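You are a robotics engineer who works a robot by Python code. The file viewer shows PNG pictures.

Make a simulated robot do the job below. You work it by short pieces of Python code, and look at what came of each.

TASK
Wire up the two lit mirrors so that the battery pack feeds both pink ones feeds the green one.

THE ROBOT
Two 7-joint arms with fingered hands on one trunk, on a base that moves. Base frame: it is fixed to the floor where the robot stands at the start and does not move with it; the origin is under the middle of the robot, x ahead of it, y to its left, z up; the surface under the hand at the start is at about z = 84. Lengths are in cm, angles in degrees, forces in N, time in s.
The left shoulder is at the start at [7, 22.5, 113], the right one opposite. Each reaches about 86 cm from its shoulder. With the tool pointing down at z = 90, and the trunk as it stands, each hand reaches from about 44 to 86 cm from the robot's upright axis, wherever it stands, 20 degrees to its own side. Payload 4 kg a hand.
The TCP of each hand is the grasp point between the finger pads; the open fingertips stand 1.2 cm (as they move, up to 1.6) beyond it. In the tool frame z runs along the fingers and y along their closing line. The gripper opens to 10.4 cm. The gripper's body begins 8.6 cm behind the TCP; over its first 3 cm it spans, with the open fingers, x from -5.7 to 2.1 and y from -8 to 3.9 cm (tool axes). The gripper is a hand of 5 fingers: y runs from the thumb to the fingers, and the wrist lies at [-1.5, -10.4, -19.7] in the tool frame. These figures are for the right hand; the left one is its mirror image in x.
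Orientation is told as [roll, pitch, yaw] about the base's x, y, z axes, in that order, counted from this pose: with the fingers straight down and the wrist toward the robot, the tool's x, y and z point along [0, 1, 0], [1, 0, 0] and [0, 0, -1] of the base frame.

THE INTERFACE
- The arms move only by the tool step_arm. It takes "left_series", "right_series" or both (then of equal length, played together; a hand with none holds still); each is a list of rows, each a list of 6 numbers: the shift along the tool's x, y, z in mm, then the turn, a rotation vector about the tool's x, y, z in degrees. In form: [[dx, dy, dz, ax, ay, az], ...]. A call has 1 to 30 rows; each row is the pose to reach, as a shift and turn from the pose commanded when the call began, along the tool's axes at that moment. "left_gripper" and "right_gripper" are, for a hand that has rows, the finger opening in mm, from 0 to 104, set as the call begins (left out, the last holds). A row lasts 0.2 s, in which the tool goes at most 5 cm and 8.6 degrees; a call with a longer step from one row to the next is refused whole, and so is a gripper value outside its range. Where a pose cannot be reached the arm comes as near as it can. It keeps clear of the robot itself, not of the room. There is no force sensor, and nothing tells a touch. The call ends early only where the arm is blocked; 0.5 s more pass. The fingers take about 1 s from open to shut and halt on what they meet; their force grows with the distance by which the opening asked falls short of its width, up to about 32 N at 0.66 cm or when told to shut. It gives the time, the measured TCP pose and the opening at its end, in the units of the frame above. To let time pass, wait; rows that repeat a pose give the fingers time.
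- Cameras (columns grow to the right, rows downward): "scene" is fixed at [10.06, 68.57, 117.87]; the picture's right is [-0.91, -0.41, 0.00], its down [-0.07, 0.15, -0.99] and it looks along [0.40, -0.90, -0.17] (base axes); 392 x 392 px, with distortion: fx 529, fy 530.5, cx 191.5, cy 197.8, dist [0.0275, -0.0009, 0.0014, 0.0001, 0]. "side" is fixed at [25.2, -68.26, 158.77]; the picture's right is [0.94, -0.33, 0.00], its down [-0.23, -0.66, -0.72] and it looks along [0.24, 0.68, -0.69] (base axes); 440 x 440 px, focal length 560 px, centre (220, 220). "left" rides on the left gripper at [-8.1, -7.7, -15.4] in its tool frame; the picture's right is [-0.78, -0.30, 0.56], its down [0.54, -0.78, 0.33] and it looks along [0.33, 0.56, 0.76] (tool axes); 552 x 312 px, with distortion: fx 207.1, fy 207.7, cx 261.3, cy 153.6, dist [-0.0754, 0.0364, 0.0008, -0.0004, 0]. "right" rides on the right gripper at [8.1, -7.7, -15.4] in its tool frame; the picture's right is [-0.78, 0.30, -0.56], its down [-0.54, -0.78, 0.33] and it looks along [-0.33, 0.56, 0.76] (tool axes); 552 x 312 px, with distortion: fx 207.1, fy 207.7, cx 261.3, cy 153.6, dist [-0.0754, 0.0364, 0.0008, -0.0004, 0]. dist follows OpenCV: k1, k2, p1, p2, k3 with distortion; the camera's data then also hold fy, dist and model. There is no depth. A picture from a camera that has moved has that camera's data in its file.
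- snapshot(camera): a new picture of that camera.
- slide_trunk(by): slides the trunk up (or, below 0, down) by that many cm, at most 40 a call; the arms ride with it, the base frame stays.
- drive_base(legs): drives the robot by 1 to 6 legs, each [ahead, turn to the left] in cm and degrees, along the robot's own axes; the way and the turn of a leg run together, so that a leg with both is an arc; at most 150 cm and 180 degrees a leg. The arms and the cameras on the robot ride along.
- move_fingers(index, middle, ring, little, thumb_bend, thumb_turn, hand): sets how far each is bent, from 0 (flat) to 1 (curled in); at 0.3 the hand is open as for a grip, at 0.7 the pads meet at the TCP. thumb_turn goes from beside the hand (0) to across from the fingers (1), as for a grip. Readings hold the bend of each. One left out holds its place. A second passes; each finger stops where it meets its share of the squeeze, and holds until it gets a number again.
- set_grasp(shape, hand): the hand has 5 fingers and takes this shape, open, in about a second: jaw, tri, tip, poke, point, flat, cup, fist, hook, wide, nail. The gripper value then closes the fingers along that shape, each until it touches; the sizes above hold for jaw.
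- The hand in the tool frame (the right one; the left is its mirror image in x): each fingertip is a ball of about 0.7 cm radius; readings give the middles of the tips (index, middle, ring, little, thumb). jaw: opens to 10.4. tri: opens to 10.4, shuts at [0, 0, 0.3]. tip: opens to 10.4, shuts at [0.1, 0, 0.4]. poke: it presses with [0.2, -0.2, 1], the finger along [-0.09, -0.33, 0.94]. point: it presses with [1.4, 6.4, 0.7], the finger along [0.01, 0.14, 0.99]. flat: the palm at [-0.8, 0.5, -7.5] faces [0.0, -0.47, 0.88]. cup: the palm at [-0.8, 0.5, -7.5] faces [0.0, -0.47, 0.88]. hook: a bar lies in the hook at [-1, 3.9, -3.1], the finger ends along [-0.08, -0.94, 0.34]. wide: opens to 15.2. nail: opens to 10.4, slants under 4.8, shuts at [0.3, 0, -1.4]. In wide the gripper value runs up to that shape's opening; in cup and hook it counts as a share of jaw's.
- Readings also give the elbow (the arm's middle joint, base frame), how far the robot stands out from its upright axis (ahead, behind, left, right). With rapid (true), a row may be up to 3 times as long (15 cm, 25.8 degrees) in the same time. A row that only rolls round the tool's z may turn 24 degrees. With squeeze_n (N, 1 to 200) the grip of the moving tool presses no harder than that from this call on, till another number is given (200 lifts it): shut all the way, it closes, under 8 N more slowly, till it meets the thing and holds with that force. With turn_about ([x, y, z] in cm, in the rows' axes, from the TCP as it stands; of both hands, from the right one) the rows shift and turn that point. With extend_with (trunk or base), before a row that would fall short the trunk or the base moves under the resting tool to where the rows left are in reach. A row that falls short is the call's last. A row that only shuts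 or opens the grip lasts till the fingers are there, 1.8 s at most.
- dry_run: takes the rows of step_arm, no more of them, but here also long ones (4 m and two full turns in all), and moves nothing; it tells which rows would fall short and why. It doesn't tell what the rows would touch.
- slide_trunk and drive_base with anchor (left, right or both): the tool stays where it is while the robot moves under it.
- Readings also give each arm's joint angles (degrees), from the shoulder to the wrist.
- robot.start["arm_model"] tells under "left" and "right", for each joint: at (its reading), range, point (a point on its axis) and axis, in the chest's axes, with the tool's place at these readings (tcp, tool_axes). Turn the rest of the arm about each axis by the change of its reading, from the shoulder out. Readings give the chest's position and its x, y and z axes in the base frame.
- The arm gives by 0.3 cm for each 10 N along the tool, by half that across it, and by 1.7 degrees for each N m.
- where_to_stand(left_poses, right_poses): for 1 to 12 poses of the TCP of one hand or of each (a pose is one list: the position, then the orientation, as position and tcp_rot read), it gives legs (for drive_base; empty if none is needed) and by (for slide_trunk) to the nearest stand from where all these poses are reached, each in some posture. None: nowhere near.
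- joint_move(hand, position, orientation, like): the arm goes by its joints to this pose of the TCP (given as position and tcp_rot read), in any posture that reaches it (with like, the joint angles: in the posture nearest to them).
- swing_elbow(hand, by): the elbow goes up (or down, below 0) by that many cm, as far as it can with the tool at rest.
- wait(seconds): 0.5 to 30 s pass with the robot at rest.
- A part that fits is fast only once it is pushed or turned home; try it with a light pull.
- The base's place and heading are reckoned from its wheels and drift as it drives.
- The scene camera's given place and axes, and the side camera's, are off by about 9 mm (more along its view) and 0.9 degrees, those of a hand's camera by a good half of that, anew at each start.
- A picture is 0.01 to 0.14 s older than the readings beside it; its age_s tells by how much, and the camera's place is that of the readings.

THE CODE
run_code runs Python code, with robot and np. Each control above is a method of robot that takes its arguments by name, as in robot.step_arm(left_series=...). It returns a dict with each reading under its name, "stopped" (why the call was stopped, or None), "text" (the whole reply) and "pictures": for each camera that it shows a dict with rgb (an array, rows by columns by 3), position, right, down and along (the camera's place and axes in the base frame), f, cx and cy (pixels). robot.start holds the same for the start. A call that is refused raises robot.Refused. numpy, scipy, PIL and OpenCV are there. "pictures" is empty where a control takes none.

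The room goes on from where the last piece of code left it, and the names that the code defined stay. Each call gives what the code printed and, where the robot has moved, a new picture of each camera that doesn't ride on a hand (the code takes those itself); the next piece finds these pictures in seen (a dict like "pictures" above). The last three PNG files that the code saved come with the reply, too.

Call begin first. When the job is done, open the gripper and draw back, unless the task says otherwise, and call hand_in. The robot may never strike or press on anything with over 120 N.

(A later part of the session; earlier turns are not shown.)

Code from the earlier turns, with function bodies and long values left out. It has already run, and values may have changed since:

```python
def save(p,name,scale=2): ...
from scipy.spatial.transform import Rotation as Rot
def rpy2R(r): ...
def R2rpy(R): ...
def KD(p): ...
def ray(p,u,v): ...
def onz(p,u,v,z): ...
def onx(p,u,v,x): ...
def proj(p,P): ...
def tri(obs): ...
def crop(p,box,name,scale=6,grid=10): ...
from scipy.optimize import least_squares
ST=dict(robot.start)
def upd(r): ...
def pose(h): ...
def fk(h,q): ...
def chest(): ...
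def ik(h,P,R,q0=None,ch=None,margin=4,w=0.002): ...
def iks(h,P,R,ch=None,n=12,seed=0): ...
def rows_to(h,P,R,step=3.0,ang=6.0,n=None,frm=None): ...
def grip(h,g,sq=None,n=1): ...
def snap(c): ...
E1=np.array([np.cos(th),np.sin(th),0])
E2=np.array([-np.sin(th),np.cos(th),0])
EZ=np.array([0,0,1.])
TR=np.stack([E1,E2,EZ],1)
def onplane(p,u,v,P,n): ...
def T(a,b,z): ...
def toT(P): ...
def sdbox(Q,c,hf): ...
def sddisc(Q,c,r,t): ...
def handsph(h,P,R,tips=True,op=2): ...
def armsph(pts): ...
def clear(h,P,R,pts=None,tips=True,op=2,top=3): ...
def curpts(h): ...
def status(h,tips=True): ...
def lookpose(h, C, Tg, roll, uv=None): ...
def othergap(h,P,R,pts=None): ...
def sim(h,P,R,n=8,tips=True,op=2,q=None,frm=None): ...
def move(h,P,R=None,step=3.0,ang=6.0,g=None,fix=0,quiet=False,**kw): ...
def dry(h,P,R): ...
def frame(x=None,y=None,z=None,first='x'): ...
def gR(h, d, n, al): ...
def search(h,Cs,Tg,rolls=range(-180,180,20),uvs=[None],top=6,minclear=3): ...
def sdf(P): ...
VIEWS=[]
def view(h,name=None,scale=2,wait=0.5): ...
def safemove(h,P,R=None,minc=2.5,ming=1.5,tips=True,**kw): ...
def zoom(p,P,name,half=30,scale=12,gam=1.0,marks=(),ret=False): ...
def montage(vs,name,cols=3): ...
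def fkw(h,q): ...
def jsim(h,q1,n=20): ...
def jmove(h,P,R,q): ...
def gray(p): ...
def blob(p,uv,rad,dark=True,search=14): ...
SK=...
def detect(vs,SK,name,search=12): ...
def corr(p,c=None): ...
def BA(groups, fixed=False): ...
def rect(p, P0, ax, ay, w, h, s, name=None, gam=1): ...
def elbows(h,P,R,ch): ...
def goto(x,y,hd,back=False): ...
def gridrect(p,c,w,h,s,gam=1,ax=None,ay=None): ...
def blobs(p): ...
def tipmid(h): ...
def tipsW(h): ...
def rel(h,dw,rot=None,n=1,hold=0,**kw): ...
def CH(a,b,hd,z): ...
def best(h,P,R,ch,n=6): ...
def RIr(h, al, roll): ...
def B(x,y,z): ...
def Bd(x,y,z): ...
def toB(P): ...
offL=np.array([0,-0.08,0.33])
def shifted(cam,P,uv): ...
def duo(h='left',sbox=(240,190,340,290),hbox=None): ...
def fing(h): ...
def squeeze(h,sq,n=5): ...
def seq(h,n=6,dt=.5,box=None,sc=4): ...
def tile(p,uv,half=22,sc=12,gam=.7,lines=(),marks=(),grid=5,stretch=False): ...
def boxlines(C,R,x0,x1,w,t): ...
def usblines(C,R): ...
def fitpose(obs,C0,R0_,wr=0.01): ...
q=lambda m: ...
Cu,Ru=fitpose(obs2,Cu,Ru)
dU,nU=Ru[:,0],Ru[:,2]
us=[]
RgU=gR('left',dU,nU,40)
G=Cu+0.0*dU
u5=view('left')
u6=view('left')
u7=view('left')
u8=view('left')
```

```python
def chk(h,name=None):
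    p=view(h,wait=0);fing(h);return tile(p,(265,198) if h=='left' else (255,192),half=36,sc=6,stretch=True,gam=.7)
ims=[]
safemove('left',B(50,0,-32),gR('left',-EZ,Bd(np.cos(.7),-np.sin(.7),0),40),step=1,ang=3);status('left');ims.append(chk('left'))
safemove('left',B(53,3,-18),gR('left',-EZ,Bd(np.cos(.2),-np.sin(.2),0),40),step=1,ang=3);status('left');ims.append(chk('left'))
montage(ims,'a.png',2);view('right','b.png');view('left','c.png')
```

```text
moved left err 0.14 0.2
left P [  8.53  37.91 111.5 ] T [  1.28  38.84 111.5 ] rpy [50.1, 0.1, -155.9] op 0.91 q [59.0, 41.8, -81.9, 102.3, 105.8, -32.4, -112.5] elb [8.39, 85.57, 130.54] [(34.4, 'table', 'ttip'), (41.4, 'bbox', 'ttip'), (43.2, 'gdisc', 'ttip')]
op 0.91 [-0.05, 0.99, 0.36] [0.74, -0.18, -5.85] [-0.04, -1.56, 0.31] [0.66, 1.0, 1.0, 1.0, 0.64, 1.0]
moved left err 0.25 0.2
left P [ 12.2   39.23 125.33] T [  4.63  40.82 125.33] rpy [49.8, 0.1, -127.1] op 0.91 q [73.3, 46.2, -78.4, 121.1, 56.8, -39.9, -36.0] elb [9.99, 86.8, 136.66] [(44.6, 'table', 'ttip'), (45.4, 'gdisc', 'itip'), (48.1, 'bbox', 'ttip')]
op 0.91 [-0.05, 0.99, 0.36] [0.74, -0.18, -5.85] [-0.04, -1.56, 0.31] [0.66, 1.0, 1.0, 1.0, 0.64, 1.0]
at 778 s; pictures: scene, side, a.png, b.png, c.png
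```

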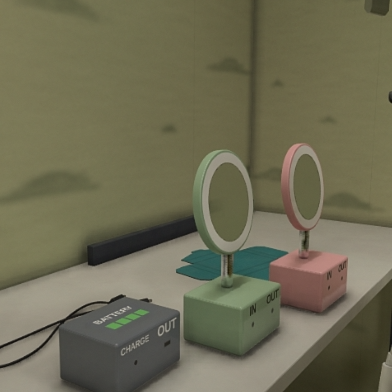

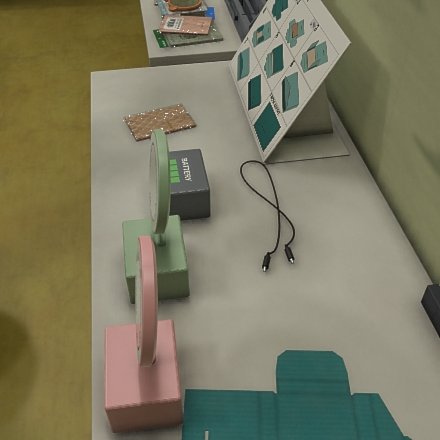

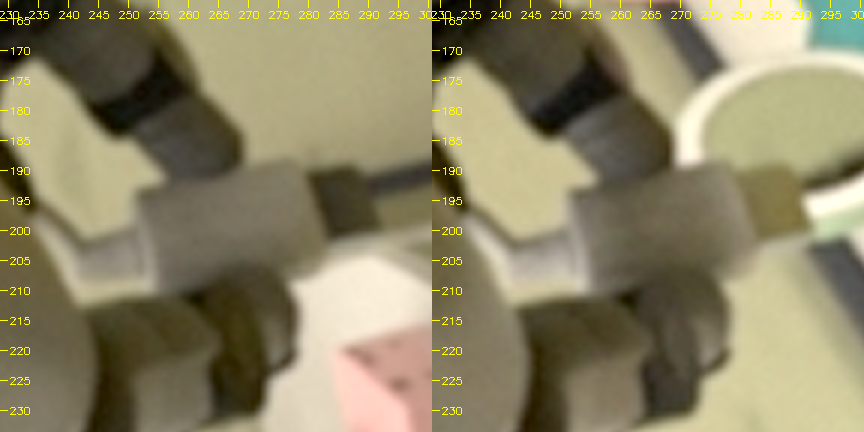

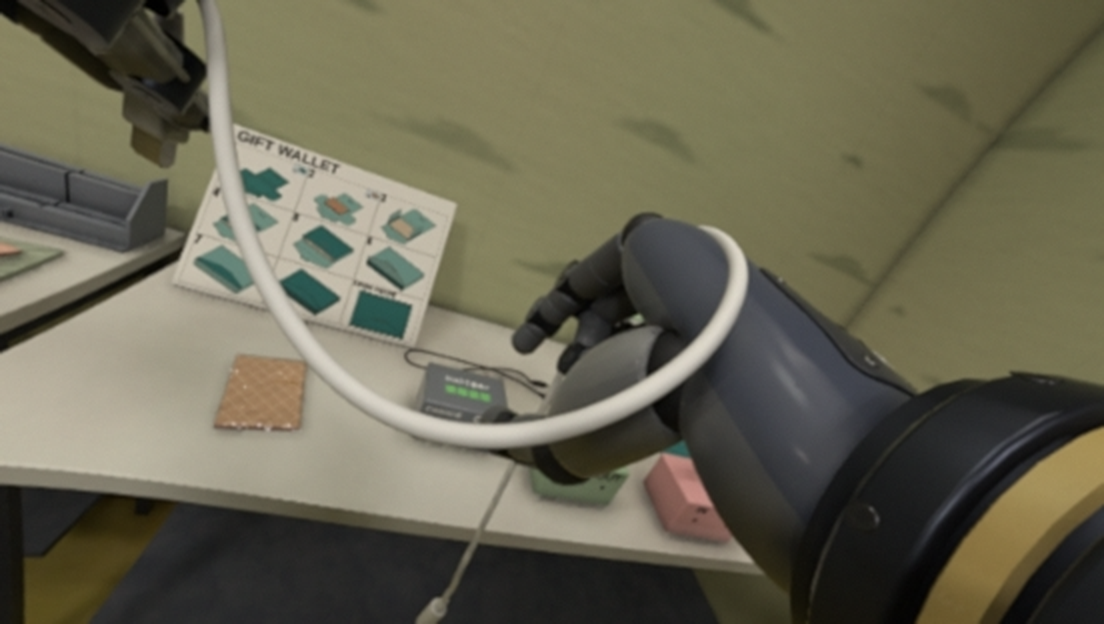

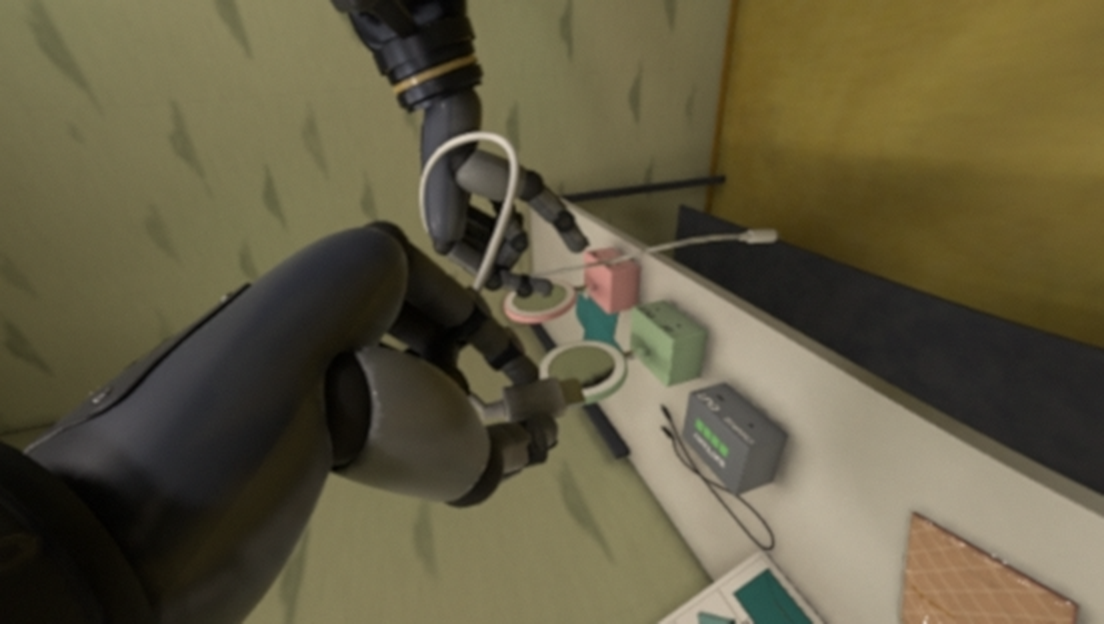

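```python
ims=[]
safemove('right',B(53,-12,-33),step=1,ming=1);ims.append(chk('left'))
safemove('left',B(58,-2,-12),gR('left',Bd(0,-1,0),Bd(1,0,-1.2),40),step=1,ang=3);status('left');ims.append(chk('left'))
view('right','b.png')
safemove('right',B(52,-12,-48),step=1);ims.append(chk('left'))
montage(ims,'a.png',3);view('right','c.png')
```

```text
moved right err 0.44 0.3
op 0.91 [-0.05, 0.99, 0.36] [0.74, -0.18, -5.85] [-0.04, -1.56, 0.31] [0.66, 1.0, 1.0, 1.0, 0.64, 1.0]
moved left err 0.18 0.1
left P [ 14.77  32.63 131.47] T [  8.39  34.82 131.47] rpy [-40.1, -39.9, -25.6] op 0.9 q [29.8, 14.5, -32.3, 118.1, 11.4, -49.5, 48.6] elb [-1.58, 75.5, 116.32] [(41.9, 'gdisc', 'itip'), (44.8, 'table', 'elbow'), (49.2, 'bbox', 'ttip')]
op 0.9 [-0.05, 0.99, 0.36] [0.74, -0.18, -5.85] [-0.04, -1.56, 0.31] [0.66, 1.0, 1.0, 1.0, 0.64, 1.0]
moved right err 0.35 0.1
op 0.9 [-0.05, 0.99, 0.36] [0.74, -0.18, -5.85] [-0.04, -1.56, 0.31] [0.66, 1.0, 1.0, 1.0, 0.64, 1.0]
at 794 s; pictures: scene, side, b.png, a.png, c.png
```

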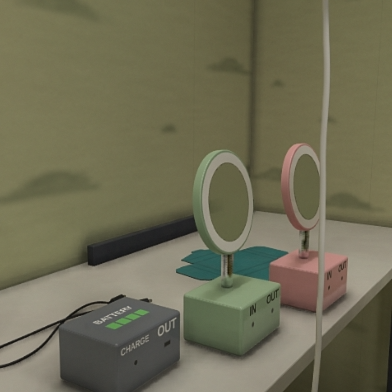

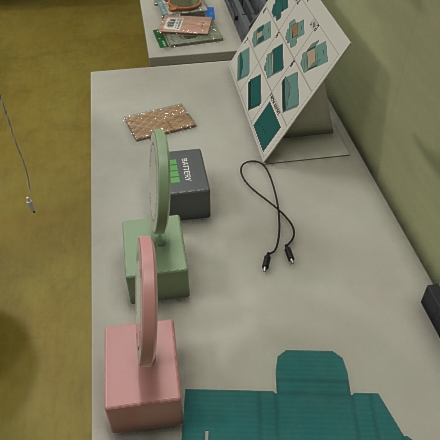

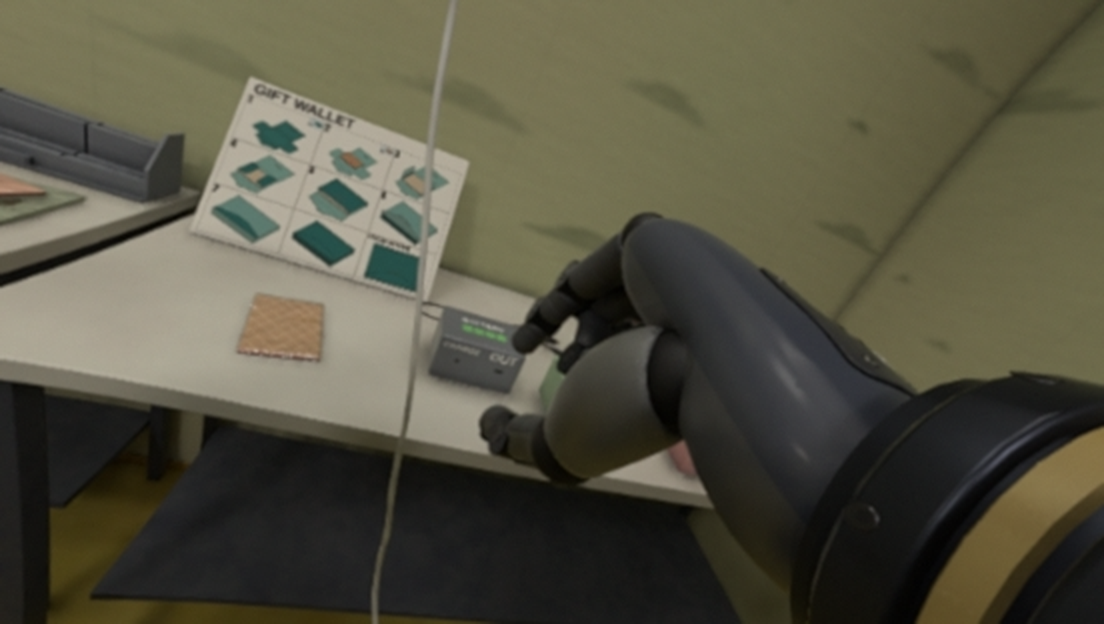

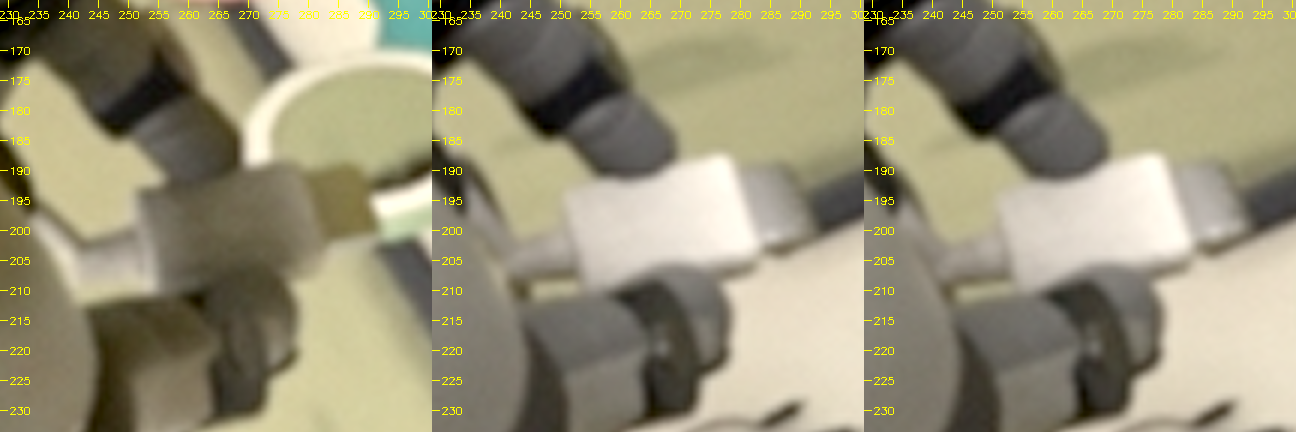

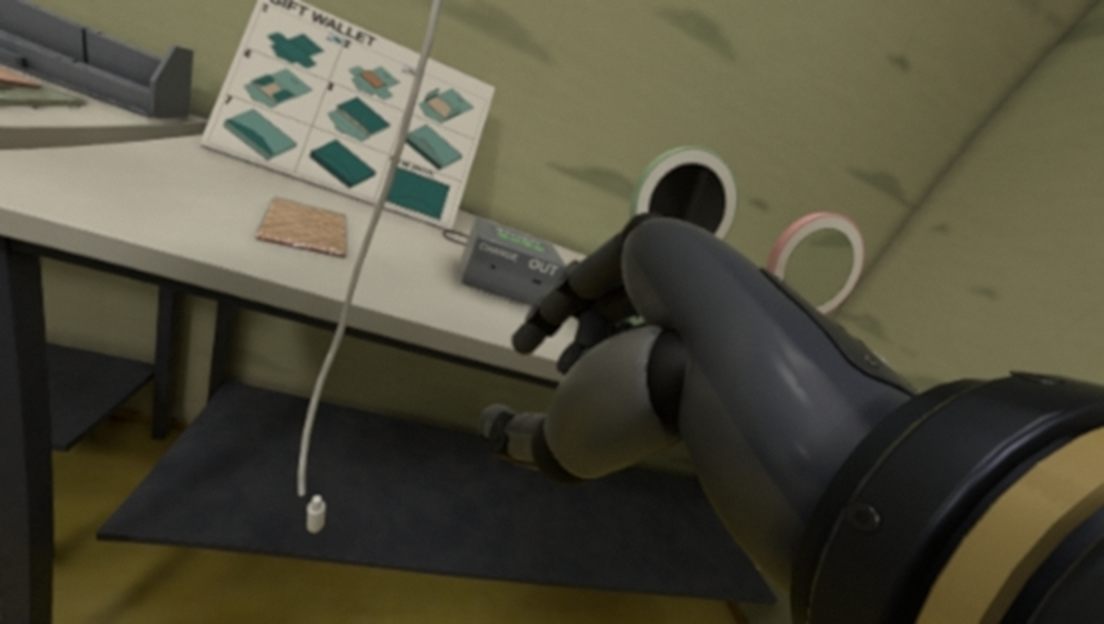

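```python
safemove('right',B(50,-22,-25),gR('right',Bd(0,1,0),Bd(.6,0,-1),20),step=2)
safemove('left',B(54,12,-3),gR('left',Bd(.4,-1,0),Bd(.6,.2,-1),40),step=1,ang=3);status('left')
RI40=gR('left',E1,-EZ,40)
for st in [(-30,-3,0,125),(-30,-3,0,135),(-35,0,0,125),(-25,5,0,130),(-35,-8,0,120),(-30,-3,10,125)]:
    print(st,'L batt',best('left',SK['bOUT']-2.5*E1,RI40,CH(*st)),' R pIN',best('right',SK['pIN']-2.5*E1,RIr('right',35,20),CH(*st)))
```

```text
moved right err 0.23 0.4
moved left err 0.23 0.3
left P [ 17.42  46.86 140.29] T [  8.33  49.29 140.29] rpy [-39.9, -32.4, -4.1] op 0.9 q [36.8, 17.8, -18.1, 136.9, 9.3, -87.9, 56.8] elb [1.78, 76.75, 119.43] [(44.2, 'table', 'elbow'), (56.3, 'gdisc', 'itip'), (60.1, 'bbox', 'ttip')]
(-30, -3, 0, 125) L batt (18, [48, 22, -67, 80, 0, -97, 153], [1.0, 30.0, 105.0])  R pIN (11, [32, 20, -51, 102, 2, -104, 152], [-5.0, -35.0, 99.0])
(-30, -3, 0, 135) L batt (18, [23, -5, -16, 63, -49, -69, 131], [-8.0, 16.0, 106.0])  R pIN (14, [28, 19, -56, 89, -2, -89, 158], [-7.0, -35.0, 107.0])
(-35, 0, 0, 125) L batt (24, [50, 11, -61, 63, -5, -90, 148], [-2.0, 27.0, 105.0])  R pIN (18, [39, 23, -52, 94, 9, -97, 152], [-8.0, -34.0, 102.0])
(-25, 5, 0, 130) L batt (15, [38, 11, -64, 78, -13, -100, 155], [3.0, 32.0, 105.0])  R pIN (19, [18, 33, -45, 110, 1, -94, 153], [-8.0, -34.0, 103.0])
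(-35, -8, 0, 120) L batt (23, [56, 26, -66, 76, 7, -92, 147], [-2.0, 27.0, 104.0])  R pIN (9, [48, 14, -59, 91, 12, -106, 157], [-3.0, -37.0, 99.0])
(-30, -3, 10, 125) L batt (24, [47, 7, -63, 69, -9, -91, 145], [-3.0, 27.0, 103.0])  R pIN (9, [24, 29, -42, 111, 3, -106, 155], [-4.0, -36.0, 99.0])
at 804 s; pictures: scene, side
```

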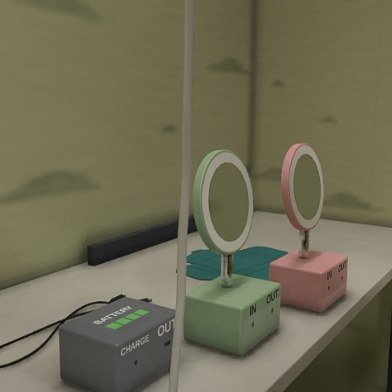

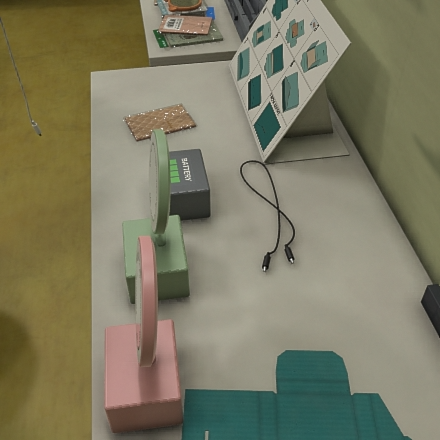

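```python
W=T(-46,-8,0);goto(W[0],W[1],-10.8+3);print(toT(ST['chest position']));status('left');status('right');montage([chk('left')],'a.png',1)
```

```text
[[0, -74.41937426912082], [59.70122318555442, 0], [0, 92.11937426912083]] [-47.49, 2.25, -9.2] [-47.26, 2.03, 143.5]
[-46.8   -6.86 143.5 ]
left P [  8.03   5.12 140.36] T [  6.93   6.53 140.36] rpy [-40.0, -32.4, 12.2] op 0.87 q [36.8, 17.7, -18.1, 137.0, 9.4, -88.0, 56.7] elb [-14.95, 29.5, 119.24] [(38.5, 'gdisc', 'itip'), (42.7, 'pdisc', 'ttip'), (50.1, 'table', 'elbow')]
right P [ -1.59 -27.61 118.29] T [  3.61 -27.42 118.29] rpy [20.1, -31.1, -9.4] op 2.58 q [31.0, 75.2, -59.9, 131.8, -11.6, -38.4, 101.9] elb [-42.98, -53.24, 135.13] [(18.6, 'rwall', 'elbow'), (27.3, 'pdisc', 'itip'), (34.9, 'pstem', 'itip')]
op 0.87 [-0.05, 0.99, 0.36] [0.74, -0.18, -5.85] [-0.04, -1.56, 0.31] [0.66, 1.0, 1.0, 1.0, 0.64, 1.0]
at 817 s; pictures: scene, side, a.png
```

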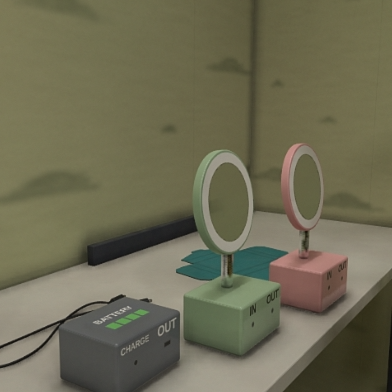

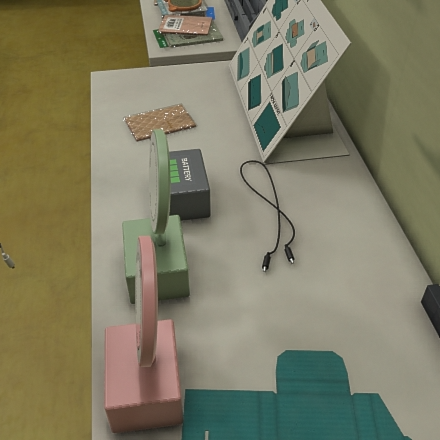

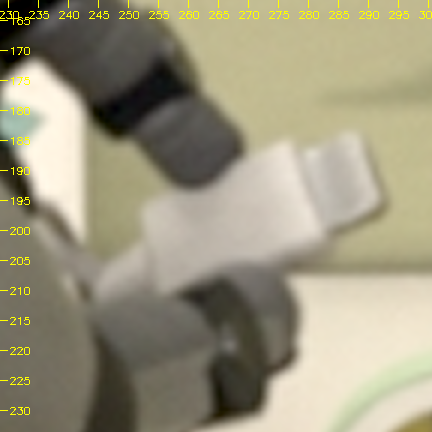

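```python
upd(robot.slide_trunk(by=-14));status('left')
safemove('left',B(56,8,-12),gR('left',Bd(.5,-1,0),Bd(.3,.15,-1),40),step=1,ang=3);status('left')
PL,RL=pose('left')
dd=Bd(.5,-1,0);dd/=np.linalg.norm(dd);yy=np.cross(dd,-EZ)
o=search('right',[PL+13*dd,PL+11*dd-6*yy],PL,rolls=range(-90,91,30),uvs=[(130,150),(80,150)],top=8)
```

```text
left P [  7.99   5.16 126.62] T [  6.88   6.57 126.62] rpy [-39.9, -32.6, 12.4] op 0.87 q [36.5, 17.8, -18.1, 137.1, 9.3, -87.8, 56.8] elb [-14.99, 29.28, 105.46] [(30.3, 'gdisc', 'itip'), (34.8, 'pdisc', 'itip'), (40.2, 'gstem', 'itip')]
moved left err 0.36 0.3
left P [  9.29   0.9  117.37] T [  8.96   2.62 117.37] rpy [-40.1, -18.3, 17.2] op 0.84 q [32.1, 13.6, -27.0, 129.1, 1.2, -88.9, 68.1] elb [-17.28, 26.86, 102.97] [(24.9, 'gdisc', 'itip'), (27.4, 'pdisc', 'itip'), (32.0, 'gstem', 'itip')]
26 [  6.83 -11.39 117.37] (80, 150) 0 [ 21.72   0.02 113.68] [ 57.05 -50.74  10.21] {'err': np.float64(0.0), 'worst': (8.6, 'gdisc', 'little', np.float64(1.0)), 'og': 8.3, 'q': array([ 60.,  15., -65.,  58.,  -4.,  29.,  96.]), 'elb': array([-17., -33., 114.])} (8.6, 'gdisc', 'little') 56
26 [  6.83 -11.39 117.37] (80, 150) 30 [ 18.29   0.71 108.  ] [ 68.47 -22.09   3.21] {'err': np.float64(0.0), 'worst': (11.5, 'pdisc', 'kn4', np.float64(1.0)), 'og': 8.4, 'q': array([ 67.,  22., -87.,  68.,  22.,  16., 108.]), 'elb': array([-17., -36., 117.])} (11.5, 'pdisc', 'kn4') 56
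33 [  6.83 -11.39 117.37] (130, 150) 0 [ 19.78   2.16 113.64] [ 57.01 -50.59  19.07] {'err': np.float64(0.0), 'worst': (10.2, 'gdisc', 'little', np.float64(1.0)), 'og': 6.7, 'q': array([ 64.,  13., -72.,  53.,  -1.,  38.,  98.]), 'elb': array([-16., -32., 116.])} (10.2, 'gdisc', 'little') 63
34 [  6.83 -11.39 117.37] (130, 150) 30 [ 16.63   2.79 109.12] [ 72.99 -23.28   9.16] {'err': np.float64(0.0), 'worst': (13.2, 'pdisc', 'palm', np.float64(1.0)), 'og': 7.0, 'q': array([ 68.,  19., -90.,  64.,  21.,  27., 112.]), 'elb': array([-16., -35., 118.])} (13.2, 'pdisc', 'palm') 64
39 [  6.83 -11.39 117.37] (80, 150) -30 [ 21.9   -0.02 120.36] [ 12.76 -74.78  50.82] {'err': np.float64(0.0), 'worst': (10.3, 'pdisc', 'wrist', np.float64(1.0)), 'og': 7.9, 'q': array([ 58.,   9., -47.,  54., -21.,  43.,  78.]), 'elb': array([-16., -29., 113.])} (10.3, 'pdisc', 'wrist') 69
40 [  6.83 -11.39 117.37] (80, 150) 60 [ 12.53   1.86 104.83] [75.72  7.05  2.23] {'err': np.float64(0.0), 'worst': (17.1, 'pdisc', 'kn4', np.float64(1.0)), 'og': 8.1, 'q': array([  80.,   25., -111.,   80.,   55.,   12.,  114.]), 'elb': array([-16., -38., 123.])} (17.1, 'pdisc', 'kn4') 70
43 [  6.83 -11.39 117.37] (130, 150) -30 [ 20.29   2.06 119.16] [  7.59 -70.56  63.36] {'err': np.float64(0.0), 'worst': (9.5, 'pdisc', 'wrist', np.float64(1.0)), 'og': 6.0, 'q': array([ 63.,   9., -56.,  49., -17.,  49.,  80.]), 'elb': array([-15., -29., 116.])} (9.5, 'pdisc', 'wrist') 73
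47 [  6.83 -11.39 117.37] (130, 150) 60 [ 11.69   3.78 106.81] [83.09  5.05  7.5 ] {'err': np.float64(0.0), 'worst': (17.9, 'pdisc', 'palm', np.float64(1.0)), 'og': 6.6, 'q': array([  78.,   23., -109.,   77.,   48.,   21.,  122.]), 'elb': array([-16., -37., 122.])} (17.9, 'pdisc', 'palm') 77
at 824 s; pictures: scene, side
```

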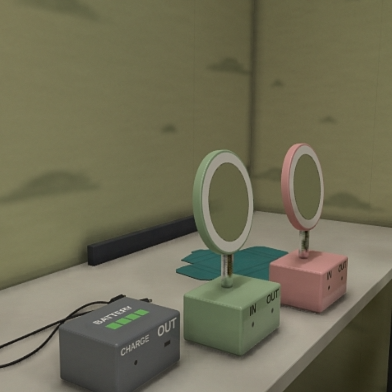

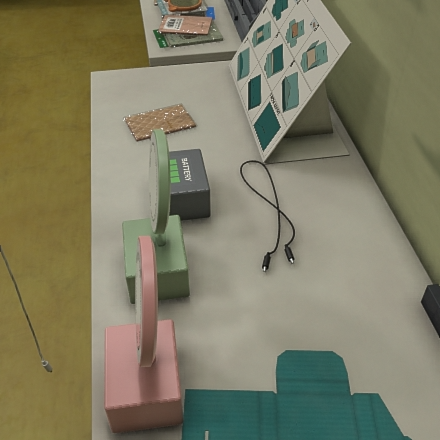

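```python
safemove('right',o[0][4],o[0][5],step=2);status('right');k0=view('right','a.png');kl=view('left',wait=0)
montage([tile(k0,proj(corr(k0),pose('left')[0])[0],half=70,sc=5,gam=.7,grid=10,marks=tipsW('left')),tile(kl,(265,198),half=35,sc=10,gam=.8)],'b.png',2)
```

```text
moved right err 0.29 0.2
right P [ 21.55  -0.11 113.88] T [ 21.19   3.93 113.88] rpy [56.8, -50.7, 10.5] op 2.58 q [60.7, 15.8, -66.2, 59.0, -2.2, 28.0, 95.1] elb [-16.65, -33.09, 114.51] [(8.8, 'gdisc', 'little'), (10.2, 'pdisc', 'palm'), (17.9, 'pstem', 'wrist')]
at 832 s; pictures: scene, side, a.png, b.png
```

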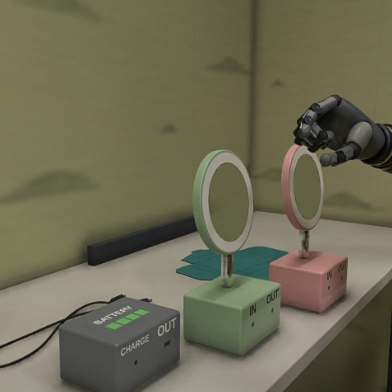

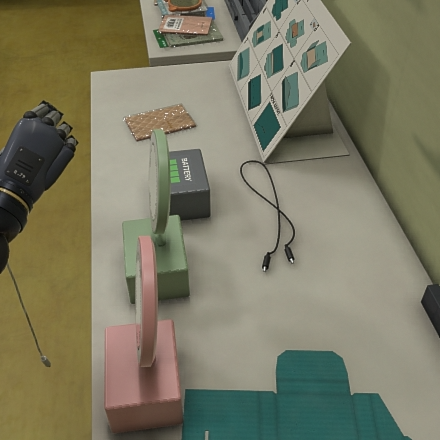

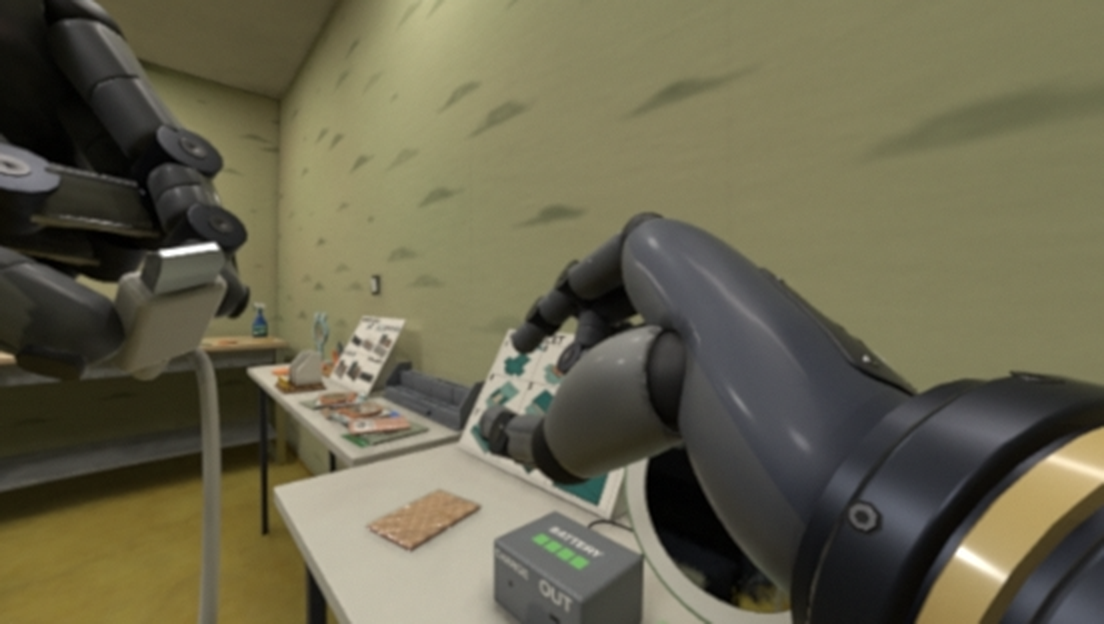

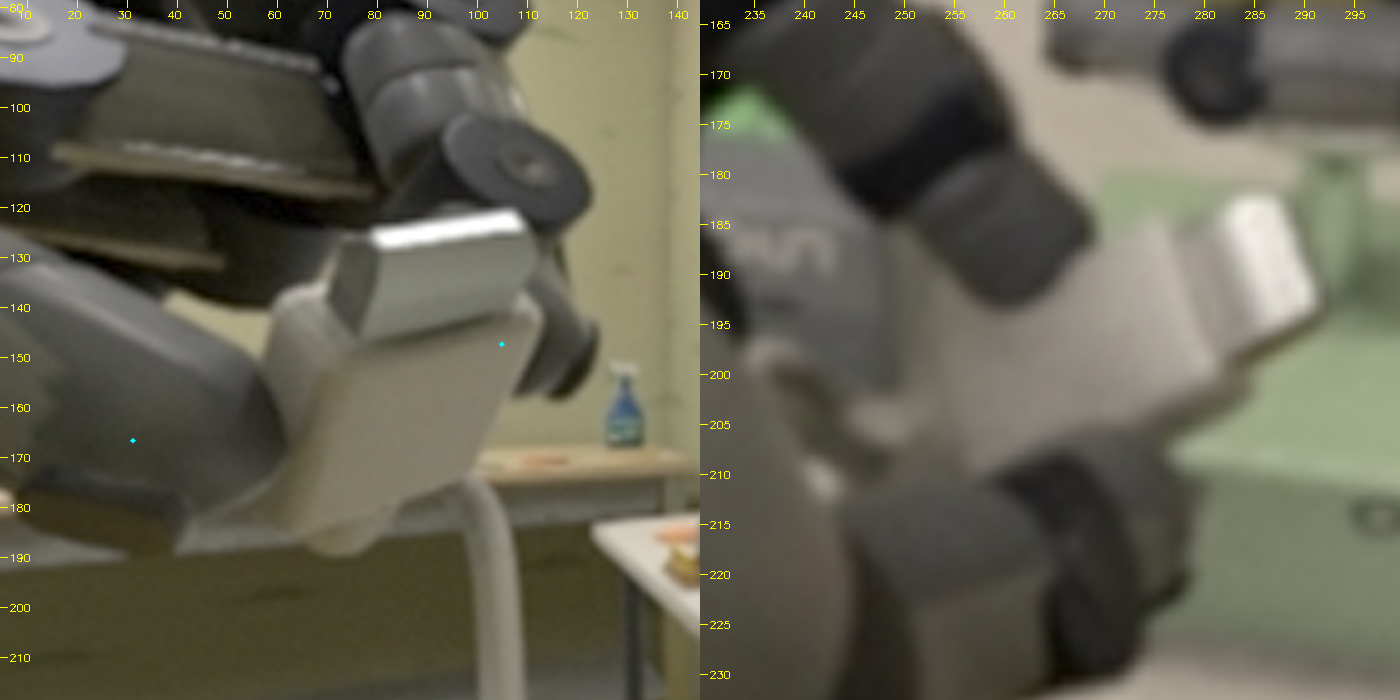

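```python
UL,UW,UT,ML=2.35,1.55,.75,1.05
def intool(h,C,R):
    P,Rh=pose(h);c=Rh.T@(C-P);r=Rh.T@R
    xi=r[0,0]*(-1 if h=='left' else 1)
    print('centre',c,'alpha',np.degrees(np.arctan2(r[2,0],xi)).round(1),'yaw',np.degrees(np.arcsin(r[1,0])).round(1),'roll',np.degrees(np.arcsin(r[1,2])).round(1))
    for t in tipsW(h): print('  tip in plug frame',R.T@(t-C))
    return c,r
PL,RL=pose('left');R0_=frame(x=RL@[-1,0,0],z=RL@[0,0,1]);s_=np.sign(R0_[:,1]@RL[:,1]);a=UL/2;b=UW/2*s_;t=UT/2
obs=[(k0,(a,-b,t),(72.5,149)),(k0,(a,b,t),(113,140)),(k0,(-a,-b,t),(60,183)),(k0,(-a,b,t),(98,173)),(k0,(a,-b,-t),(61,138)),(k0,(a+ML,-.6*s_,0),(79,126)),(k0,(a+ML,.6*s_,0),(108.5,122)),
(kl,(a,b,-t),(276,185)),(kl,(a,-b,-t),(281,198.5)),(kl,(a+ML,.6*s_,0),(287,182.5)),(kl,(a+ML,-.6*s_,0),(291.5,194)),(kl,(-a,b,-t),(253,196))]
Cu,Ru=fitpose(obs,PL+RL@offL,R0_);intool('left',Cu,Ru)
montage([tile(k0,proj(corr(k0),pose('left')[0])[0],half=70,sc=5,gam=.7,grid=10,lines=usblines(Cu,Ru)),tile(kl,(265,198),half=35,sc=10,gam=.8,lines=usblines(Cu,Ru),marks=tipsW('left'))],'b.png',2)
```

```text
res 3.65 1.58
centre [-0.21 -0.13  0.6 ] alpha 0.6 yaw -0.0 roll -2.5
  tip in plug frame [-0.07 -1.16 -0.2 ]
  tip in plug frame [-0.22  1.45 -0.27]
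at 832 s; pictures: b.png
```

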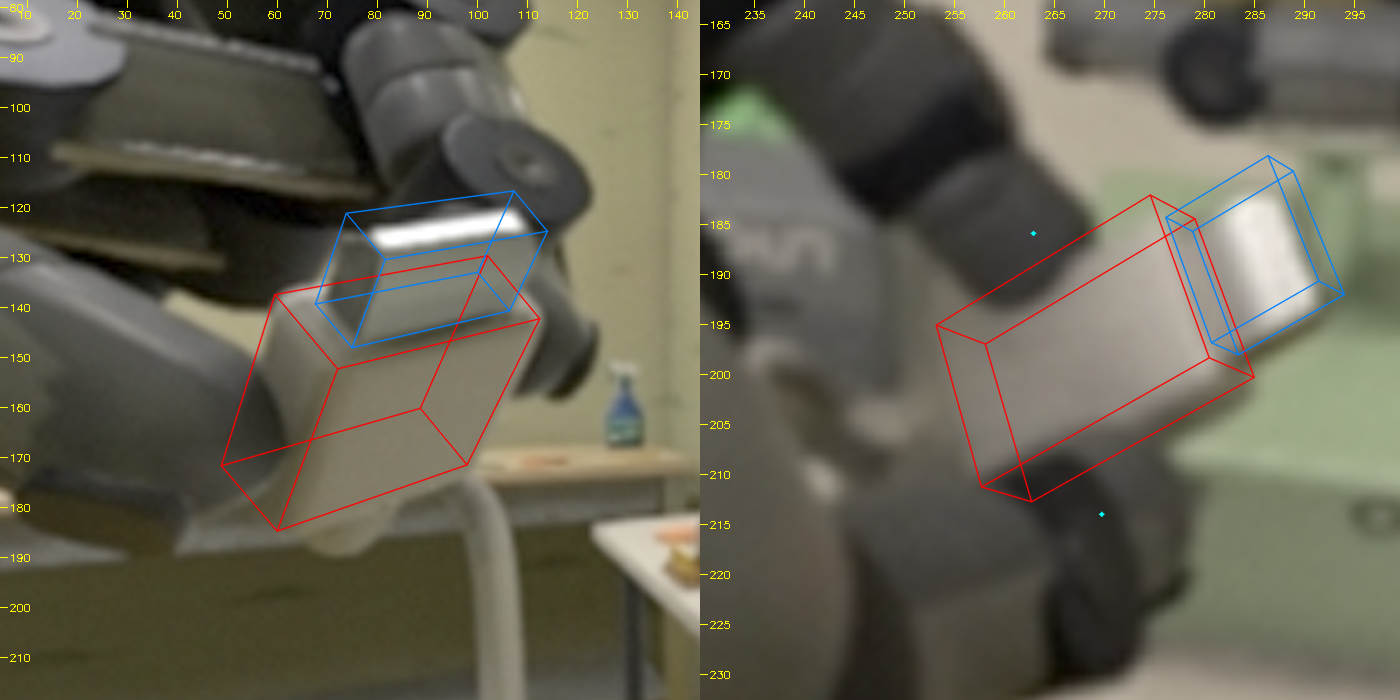

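```python
safemove('right',B(52,-22,-22),gR('right',Bd(0,1,0),Bd(.8,0,-1),20),step=2);status('right')
upd(robot.set_grasp(shape='tri',hand='right'));grip('right',30);fing('right')
safemove('left',B(56,0,20),gR('left',Bd(0,-1,.4),Bd(1,0,-.6),40),step=1,ang=3);status('left')
nR=Bd(np.cos(.2),-np.sin(.2),0);RgR=gR('right',-EZ,nR,18)
print(sim('right',B(48,-15,-33),RgR))
montage([chk('left')],'a.png',1)
```

```text
moved right err 0.36 0.5
right P [  0.64 -27.78 107.13] T [  5.83 -27.17 107.13] rpy [20.4, -38.9, -9.2] op 2.58 q [19.5, 70.9, -44.7, 130.0, -16.9, -35.6, 99.3] elb [-44.02, -52.71, 118.8] [(19.3, 'rwall', 'elbow'), (23.8, 'pdisc', 'itip'), (26.0, 'pbox', 'itip')]
op 2.68 [0.83, 2.25, 0.49] [-0.91, 2.22, 0.42] [-0.04, -2.33, 0.31] [0.58, 0.58, 0.95, 0.96, 0.6, 1.0]
moved left err 0.26 0.5
left P [  7.9   -6.8  149.27] T [  9.03  -5.2  149.27] rpy [-80.0, -54.6, 24.8] op 0.81 q [62.7, 13.7, -31.0, 120.2, 3.8, -56.0, 75.7] elb [-6.5, 25.42, 116.25] [(41.2, 'table', 'elbow'), (42.1, 'gdisc', 'elbow'), (43.5, 'pdisc', 'ttip')]
{'err': np.float64(0.0), 'worst': (19.7, 'rwall', 'elbow', np.float64(0.12)), 'og': 33.5, 'q': array([ 30.,  57., -78., 125., -43., -42.,  16.]), 'elb': array([-39., -49., 113.])}
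op 0.81 [-0.16, 0.99, 0.47] [0.74, -0.18, -5.85] [-0.01, -1.62, 0.29] [0.66, 1.0, 1.0, 1.0, 0.65, 1.0]
at 849 s; pictures: scene, side, a.png
```

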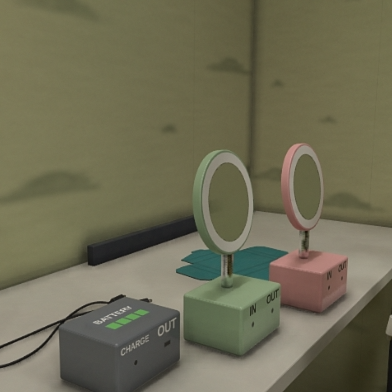

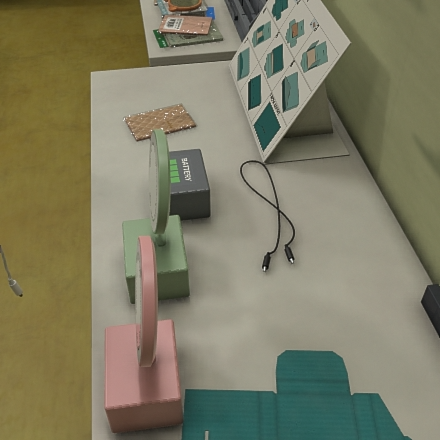

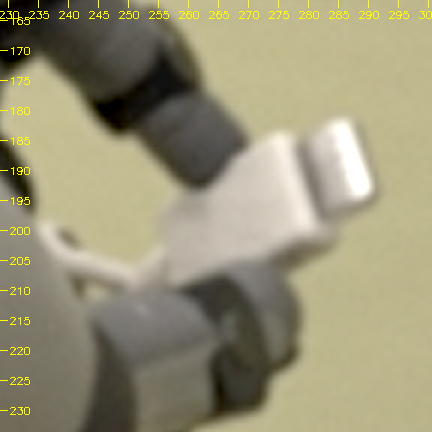

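```python
safemove('left',B(62,8,23),step=.5)
safemove('right',B(50,-10,-30),RgR,step=2,ang=5);status('right')
for i in range(3): upd(robot.wait(seconds=30))
montage([{'rgb':snap('scene')['rgb'][220:392,250:392]} for i in range(6) if upd(robot.wait(seconds=.5))],'a.png',6)
view('right','b.png')
```

```text
moved left err 0.06 0.2
moved right err 0.03 0.5
right P [  0.43 -15.81  99.54] T [  3.38 -15.45  99.54] rpy [-72.4, 0.2, 69.1] op 2.74 q [40.8, 49.3, -84.5, 126.2, -32.1, -51.0, 8.2] elb [-33.14, -47.34, 112.25] [(24.8, 'pbox', 'itip'), (24.9, 'table', 'itip'), (26.6, 'rwall', 'elbow')]
at 952 s; pictures: scene, side, a.png, b.png
```

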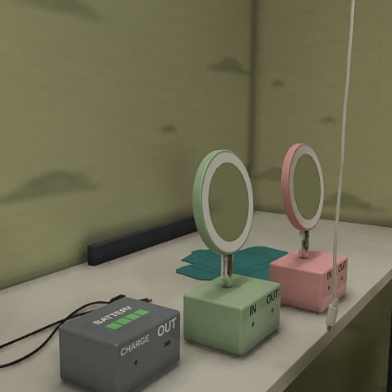

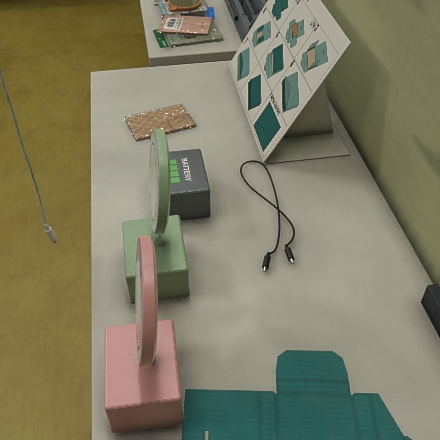

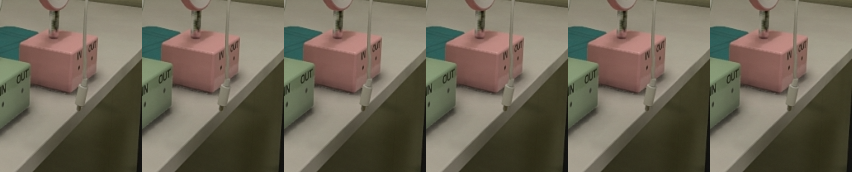

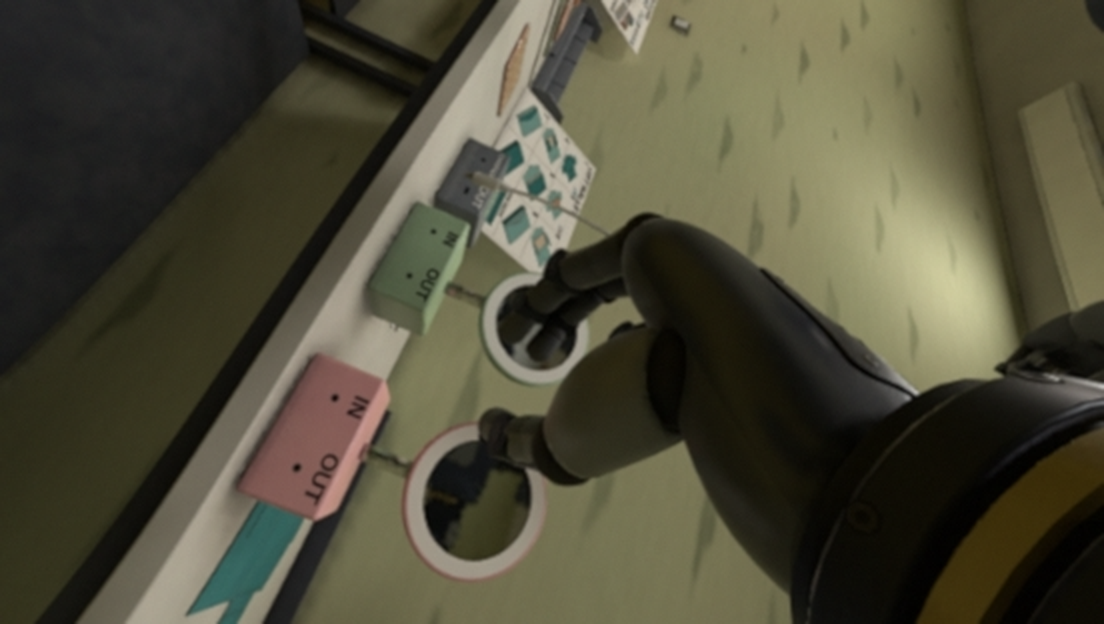

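```python
Gp,e=tri([(seen['scene'],332,316),(seen['side'],50,233)]);print(toT(Gp),toB(Gp),e)
nR=Bd(1,0,0);RgR=gR('right',-EZ,nR,18);offR=np.array([0,-0.03,0.3])
vs=[]
for dd,Rr in [(Bd(-9,-9,6),gR('right',-EZ,Bd(1,.5,0),18)),(Bd(-8,0,7),RgR),(Bd(-6,4,5),gR('right',-EZ,Bd(1,-.3,0),18))]:
    safemove('right',Gp+dd,Rr,step=1.5,ang=4,quiet=True);vs.append(view('right',wait=1))
montage([tile(p,proj(corr(p),Gp)[0],half=32,sc=8,stretch=True,gam=.8) for p in vs],'a.png',3)
```

```text
[19.07  7.03 92.12] [ 66.2   12.11 -37.29] [0.15, 0.15]
at 964 s; pictures: scene, side, a.png
```

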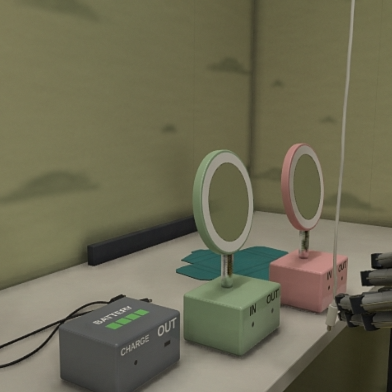

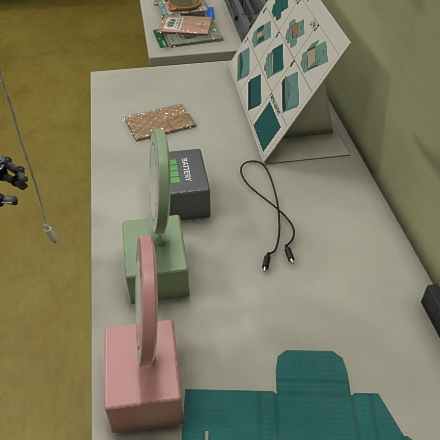

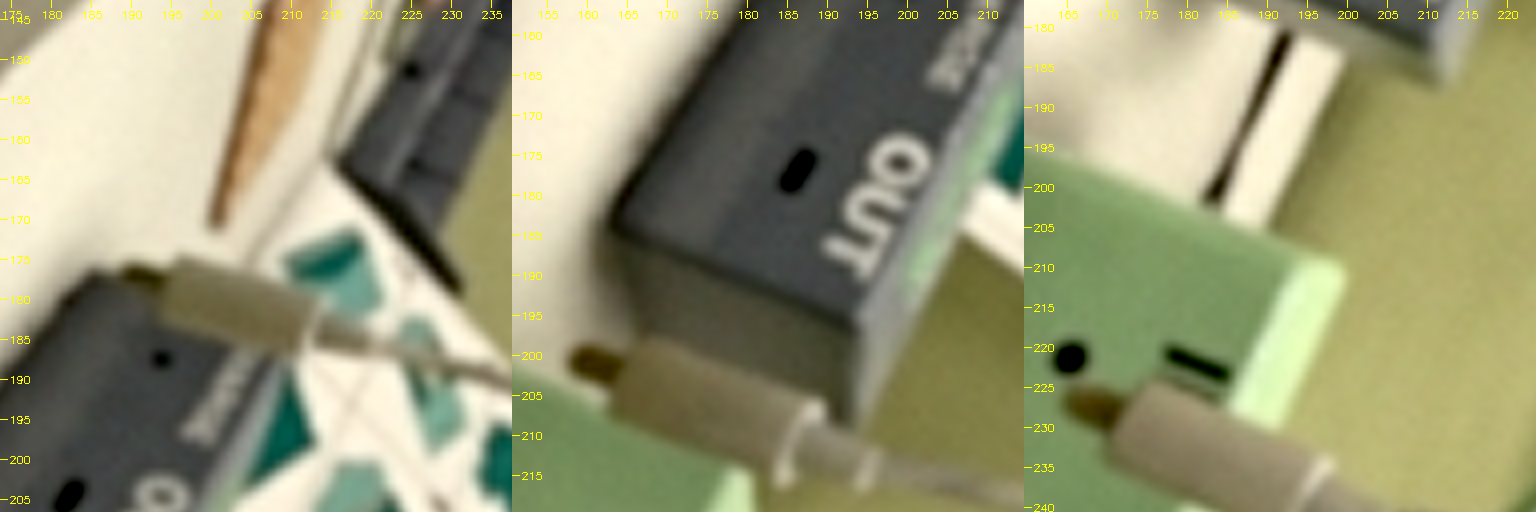

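```python
BL,BR,BM,BMR=2.6,.57,.95,.275
def cyllines(p,C,d,x0,x1,r):
    w=C-corr(p)['position'];s=np.cross(d,w);s/=np.linalg.norm(s);t=np.cross(d,s)
    ring=lambda x:[C+d*x+r*(s*np.cos(a)+t*np.sin(a)) for a in np.linspace(0,2*np.pi,25)]
    return [ring(x0),ring(x1),[C+d*x0+r*s,C+d*x1+r*s],[C+d*x0-r*s,C+d*x1-r*s]]
def barlines(p,C,d): return cyllines(p,C,d,-BL/2,BL/2,BR)+[(l,(0,128,255)) for l in cyllines(p,C,d,BL/2,BL/2+BM,BMR)]
def fitbar(obs,C0,d0):
    R0_=frame(x=d0,z=np.cross(d0,[.3,.8,.5]))
    C,R=fitpose([(p,(x,0,0),uv) for p,x,uv in obs],C0,R0_);return C,R[:,0]
tp=BL/2+BM
Cb,db=fitbar([(vs[0],tp,(189,177)),(vs[1],tp,(158,200.3)),(vs[2],tp,(164.5,226.7)),(vs[0],-BL/2,(212.7,184.2)),(vs[1],-BL/2,(186.5,210.8)),(vs[2],-BL/2,(195.3,238.5)),(vs[0],0,(203.8,181.3)),(vs[1],0,(175.7,206.7)),(vs[2],0,(184,233.7))],Gp,-EZ)
print(toB(Cb),db@chest()[1])
montage([tile(p,proj(corr(p),Cb)[0],half=26,sc=10,stretch=True,gam=.8,lines=barlines(p,Cb,db)) for p in vs],'a.png',3)
SKT={k:toT(v) for k,v in SK.items()};TO=np.zeros(3);TH=-10.8
def T(a,b,z): return TR@np.array([a,b,z],float)+TO
def toT(P): return (np.array(P,float)-TO)@TR
def setframe(th,to):
    global TR,TO,E1,E2,TH,SK
    TH=th;TR=Rot.from_euler('z',th,degrees=True).as_matrix();TO=np.array(to,float);E1,E2=TR[:,0].copy(),TR[:,1].copy();SK={k:T(*v) for k,v in SKT.items()}
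def register(obs):
    def f(x):
        R=Rot.from_euler('z',x[0],degrees=True).as_matrix()
        return np.r_[np.concatenate([proj(corr(p),R@SKT[k]+x[1:])[0]-uv for p,k,uv in obs]),(x[0]-TH)*.5,x[3]*3]
    s=least_squares(f,np.r_[TH,TO],loss='soft_l1');print('reg',s.x,'res',np.abs(s.fun).max().round(2));setframe(s.x[0],s.x[1:])
pv=VIEWS[vs[0]['id']-1]
ob=[(pv,'pIN',(167.3,198.7)),(pv,'pOUT',(148.3,233.7)),(pv,'gIN',(216.3,115.7)),(pv,'gOUT',(204.5,137.7)),(vs[0],'bCH',(193.8,187.5)),(vs[0],'bOUT',(182.3,204.7)),(vs[1],'bOUT',(186.3,177)),(vs[2],'gIN',(165.3,221.3))]
register(ob)
```

```text
res 1.22 0.54
[ 65.18   9.46 -36.96] [ 0.17 -0.02 -0.98]
reg [-11.75  -2.06  -1.34   0.05] res 0.71
at 964 s; pictures: a.png
```

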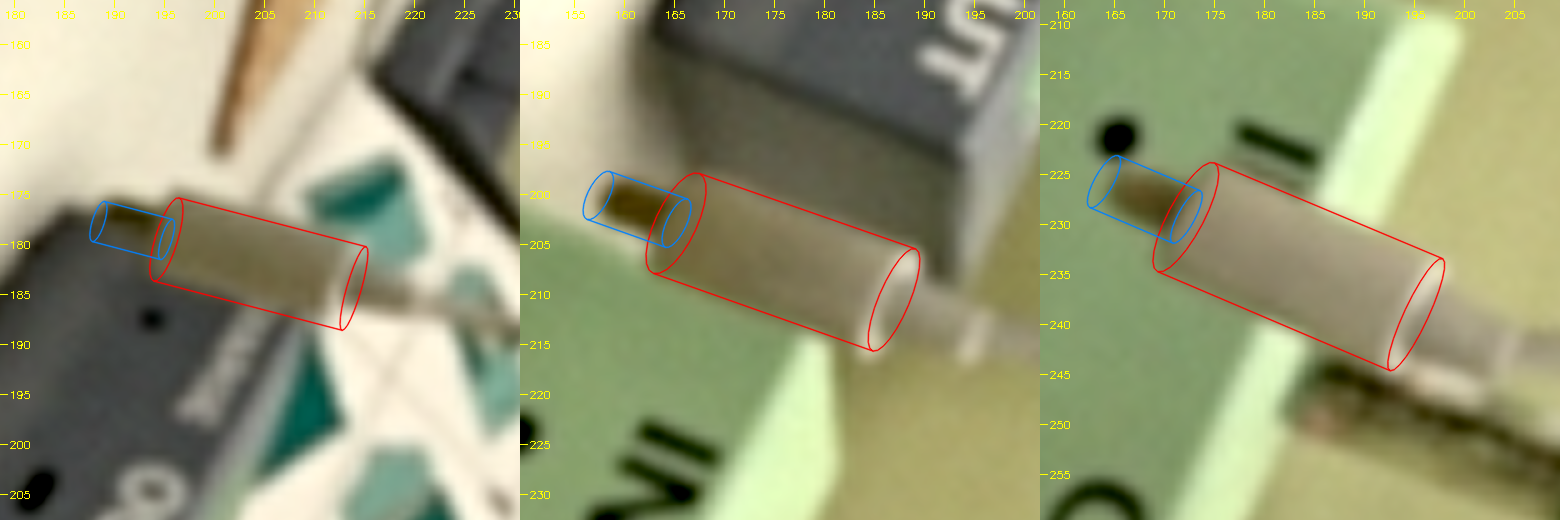

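```python
BM=.9
RgR=gR('right',db,Bd(1,0,0),18);nn=Bd(1,0,0)-db*(db@Bd(1,0,0));nn/=np.linalg.norm(nn)
G=Cb-0.42*db;offR=np.array([0,0,0.27])
def alltips(h):
    P,R=pose(h);t=np.array(ST[h+'_fingertips']);return [P+R@t[i] for i in (0,1,4)]
safemove('right',G-3*nn-RgR@offR,RgR,step=1,ang=3,fix=1);g0=view('right')
safemove('right',G-RgR@offR,RgR,step=.5,ang=3,fix=1);g1=view('right',wait=1.5);status('right')
s=snap('scene');sd=snap('side')
montage([tile(p,proj(corr(p),Cb)[0],half=35,sc=7,stretch=True,gam=.7,lines=barlines(p,Cb,db),marks=alltips('right') if p is g1 else ()) for p in (g0,g1)]+[tile(s,(334,314),half=35,sc=7),tile(sd,(48,233),half=35,sc=7)],'a.png',2)
```

```text
moved right err 0.09 0.2
moved right err 0.12 0.3
right P [18.34  1.07 92.91] T [19.48  6.51 92.86] rpy [-82.1, 1.0, 80.8] op 2.74 q [51.6, 10.5, -92.3, 70.0, -54.9, -31.3, 32.0] elb [-19.51, -29.3, 109.39] [(9.2, 'table', 'ttip'), (10.8, 'gbox', 'ttip'), (15.0, 'gdisc', 'ttip')]
at 974 s; pictures: scene, side, a.png
```

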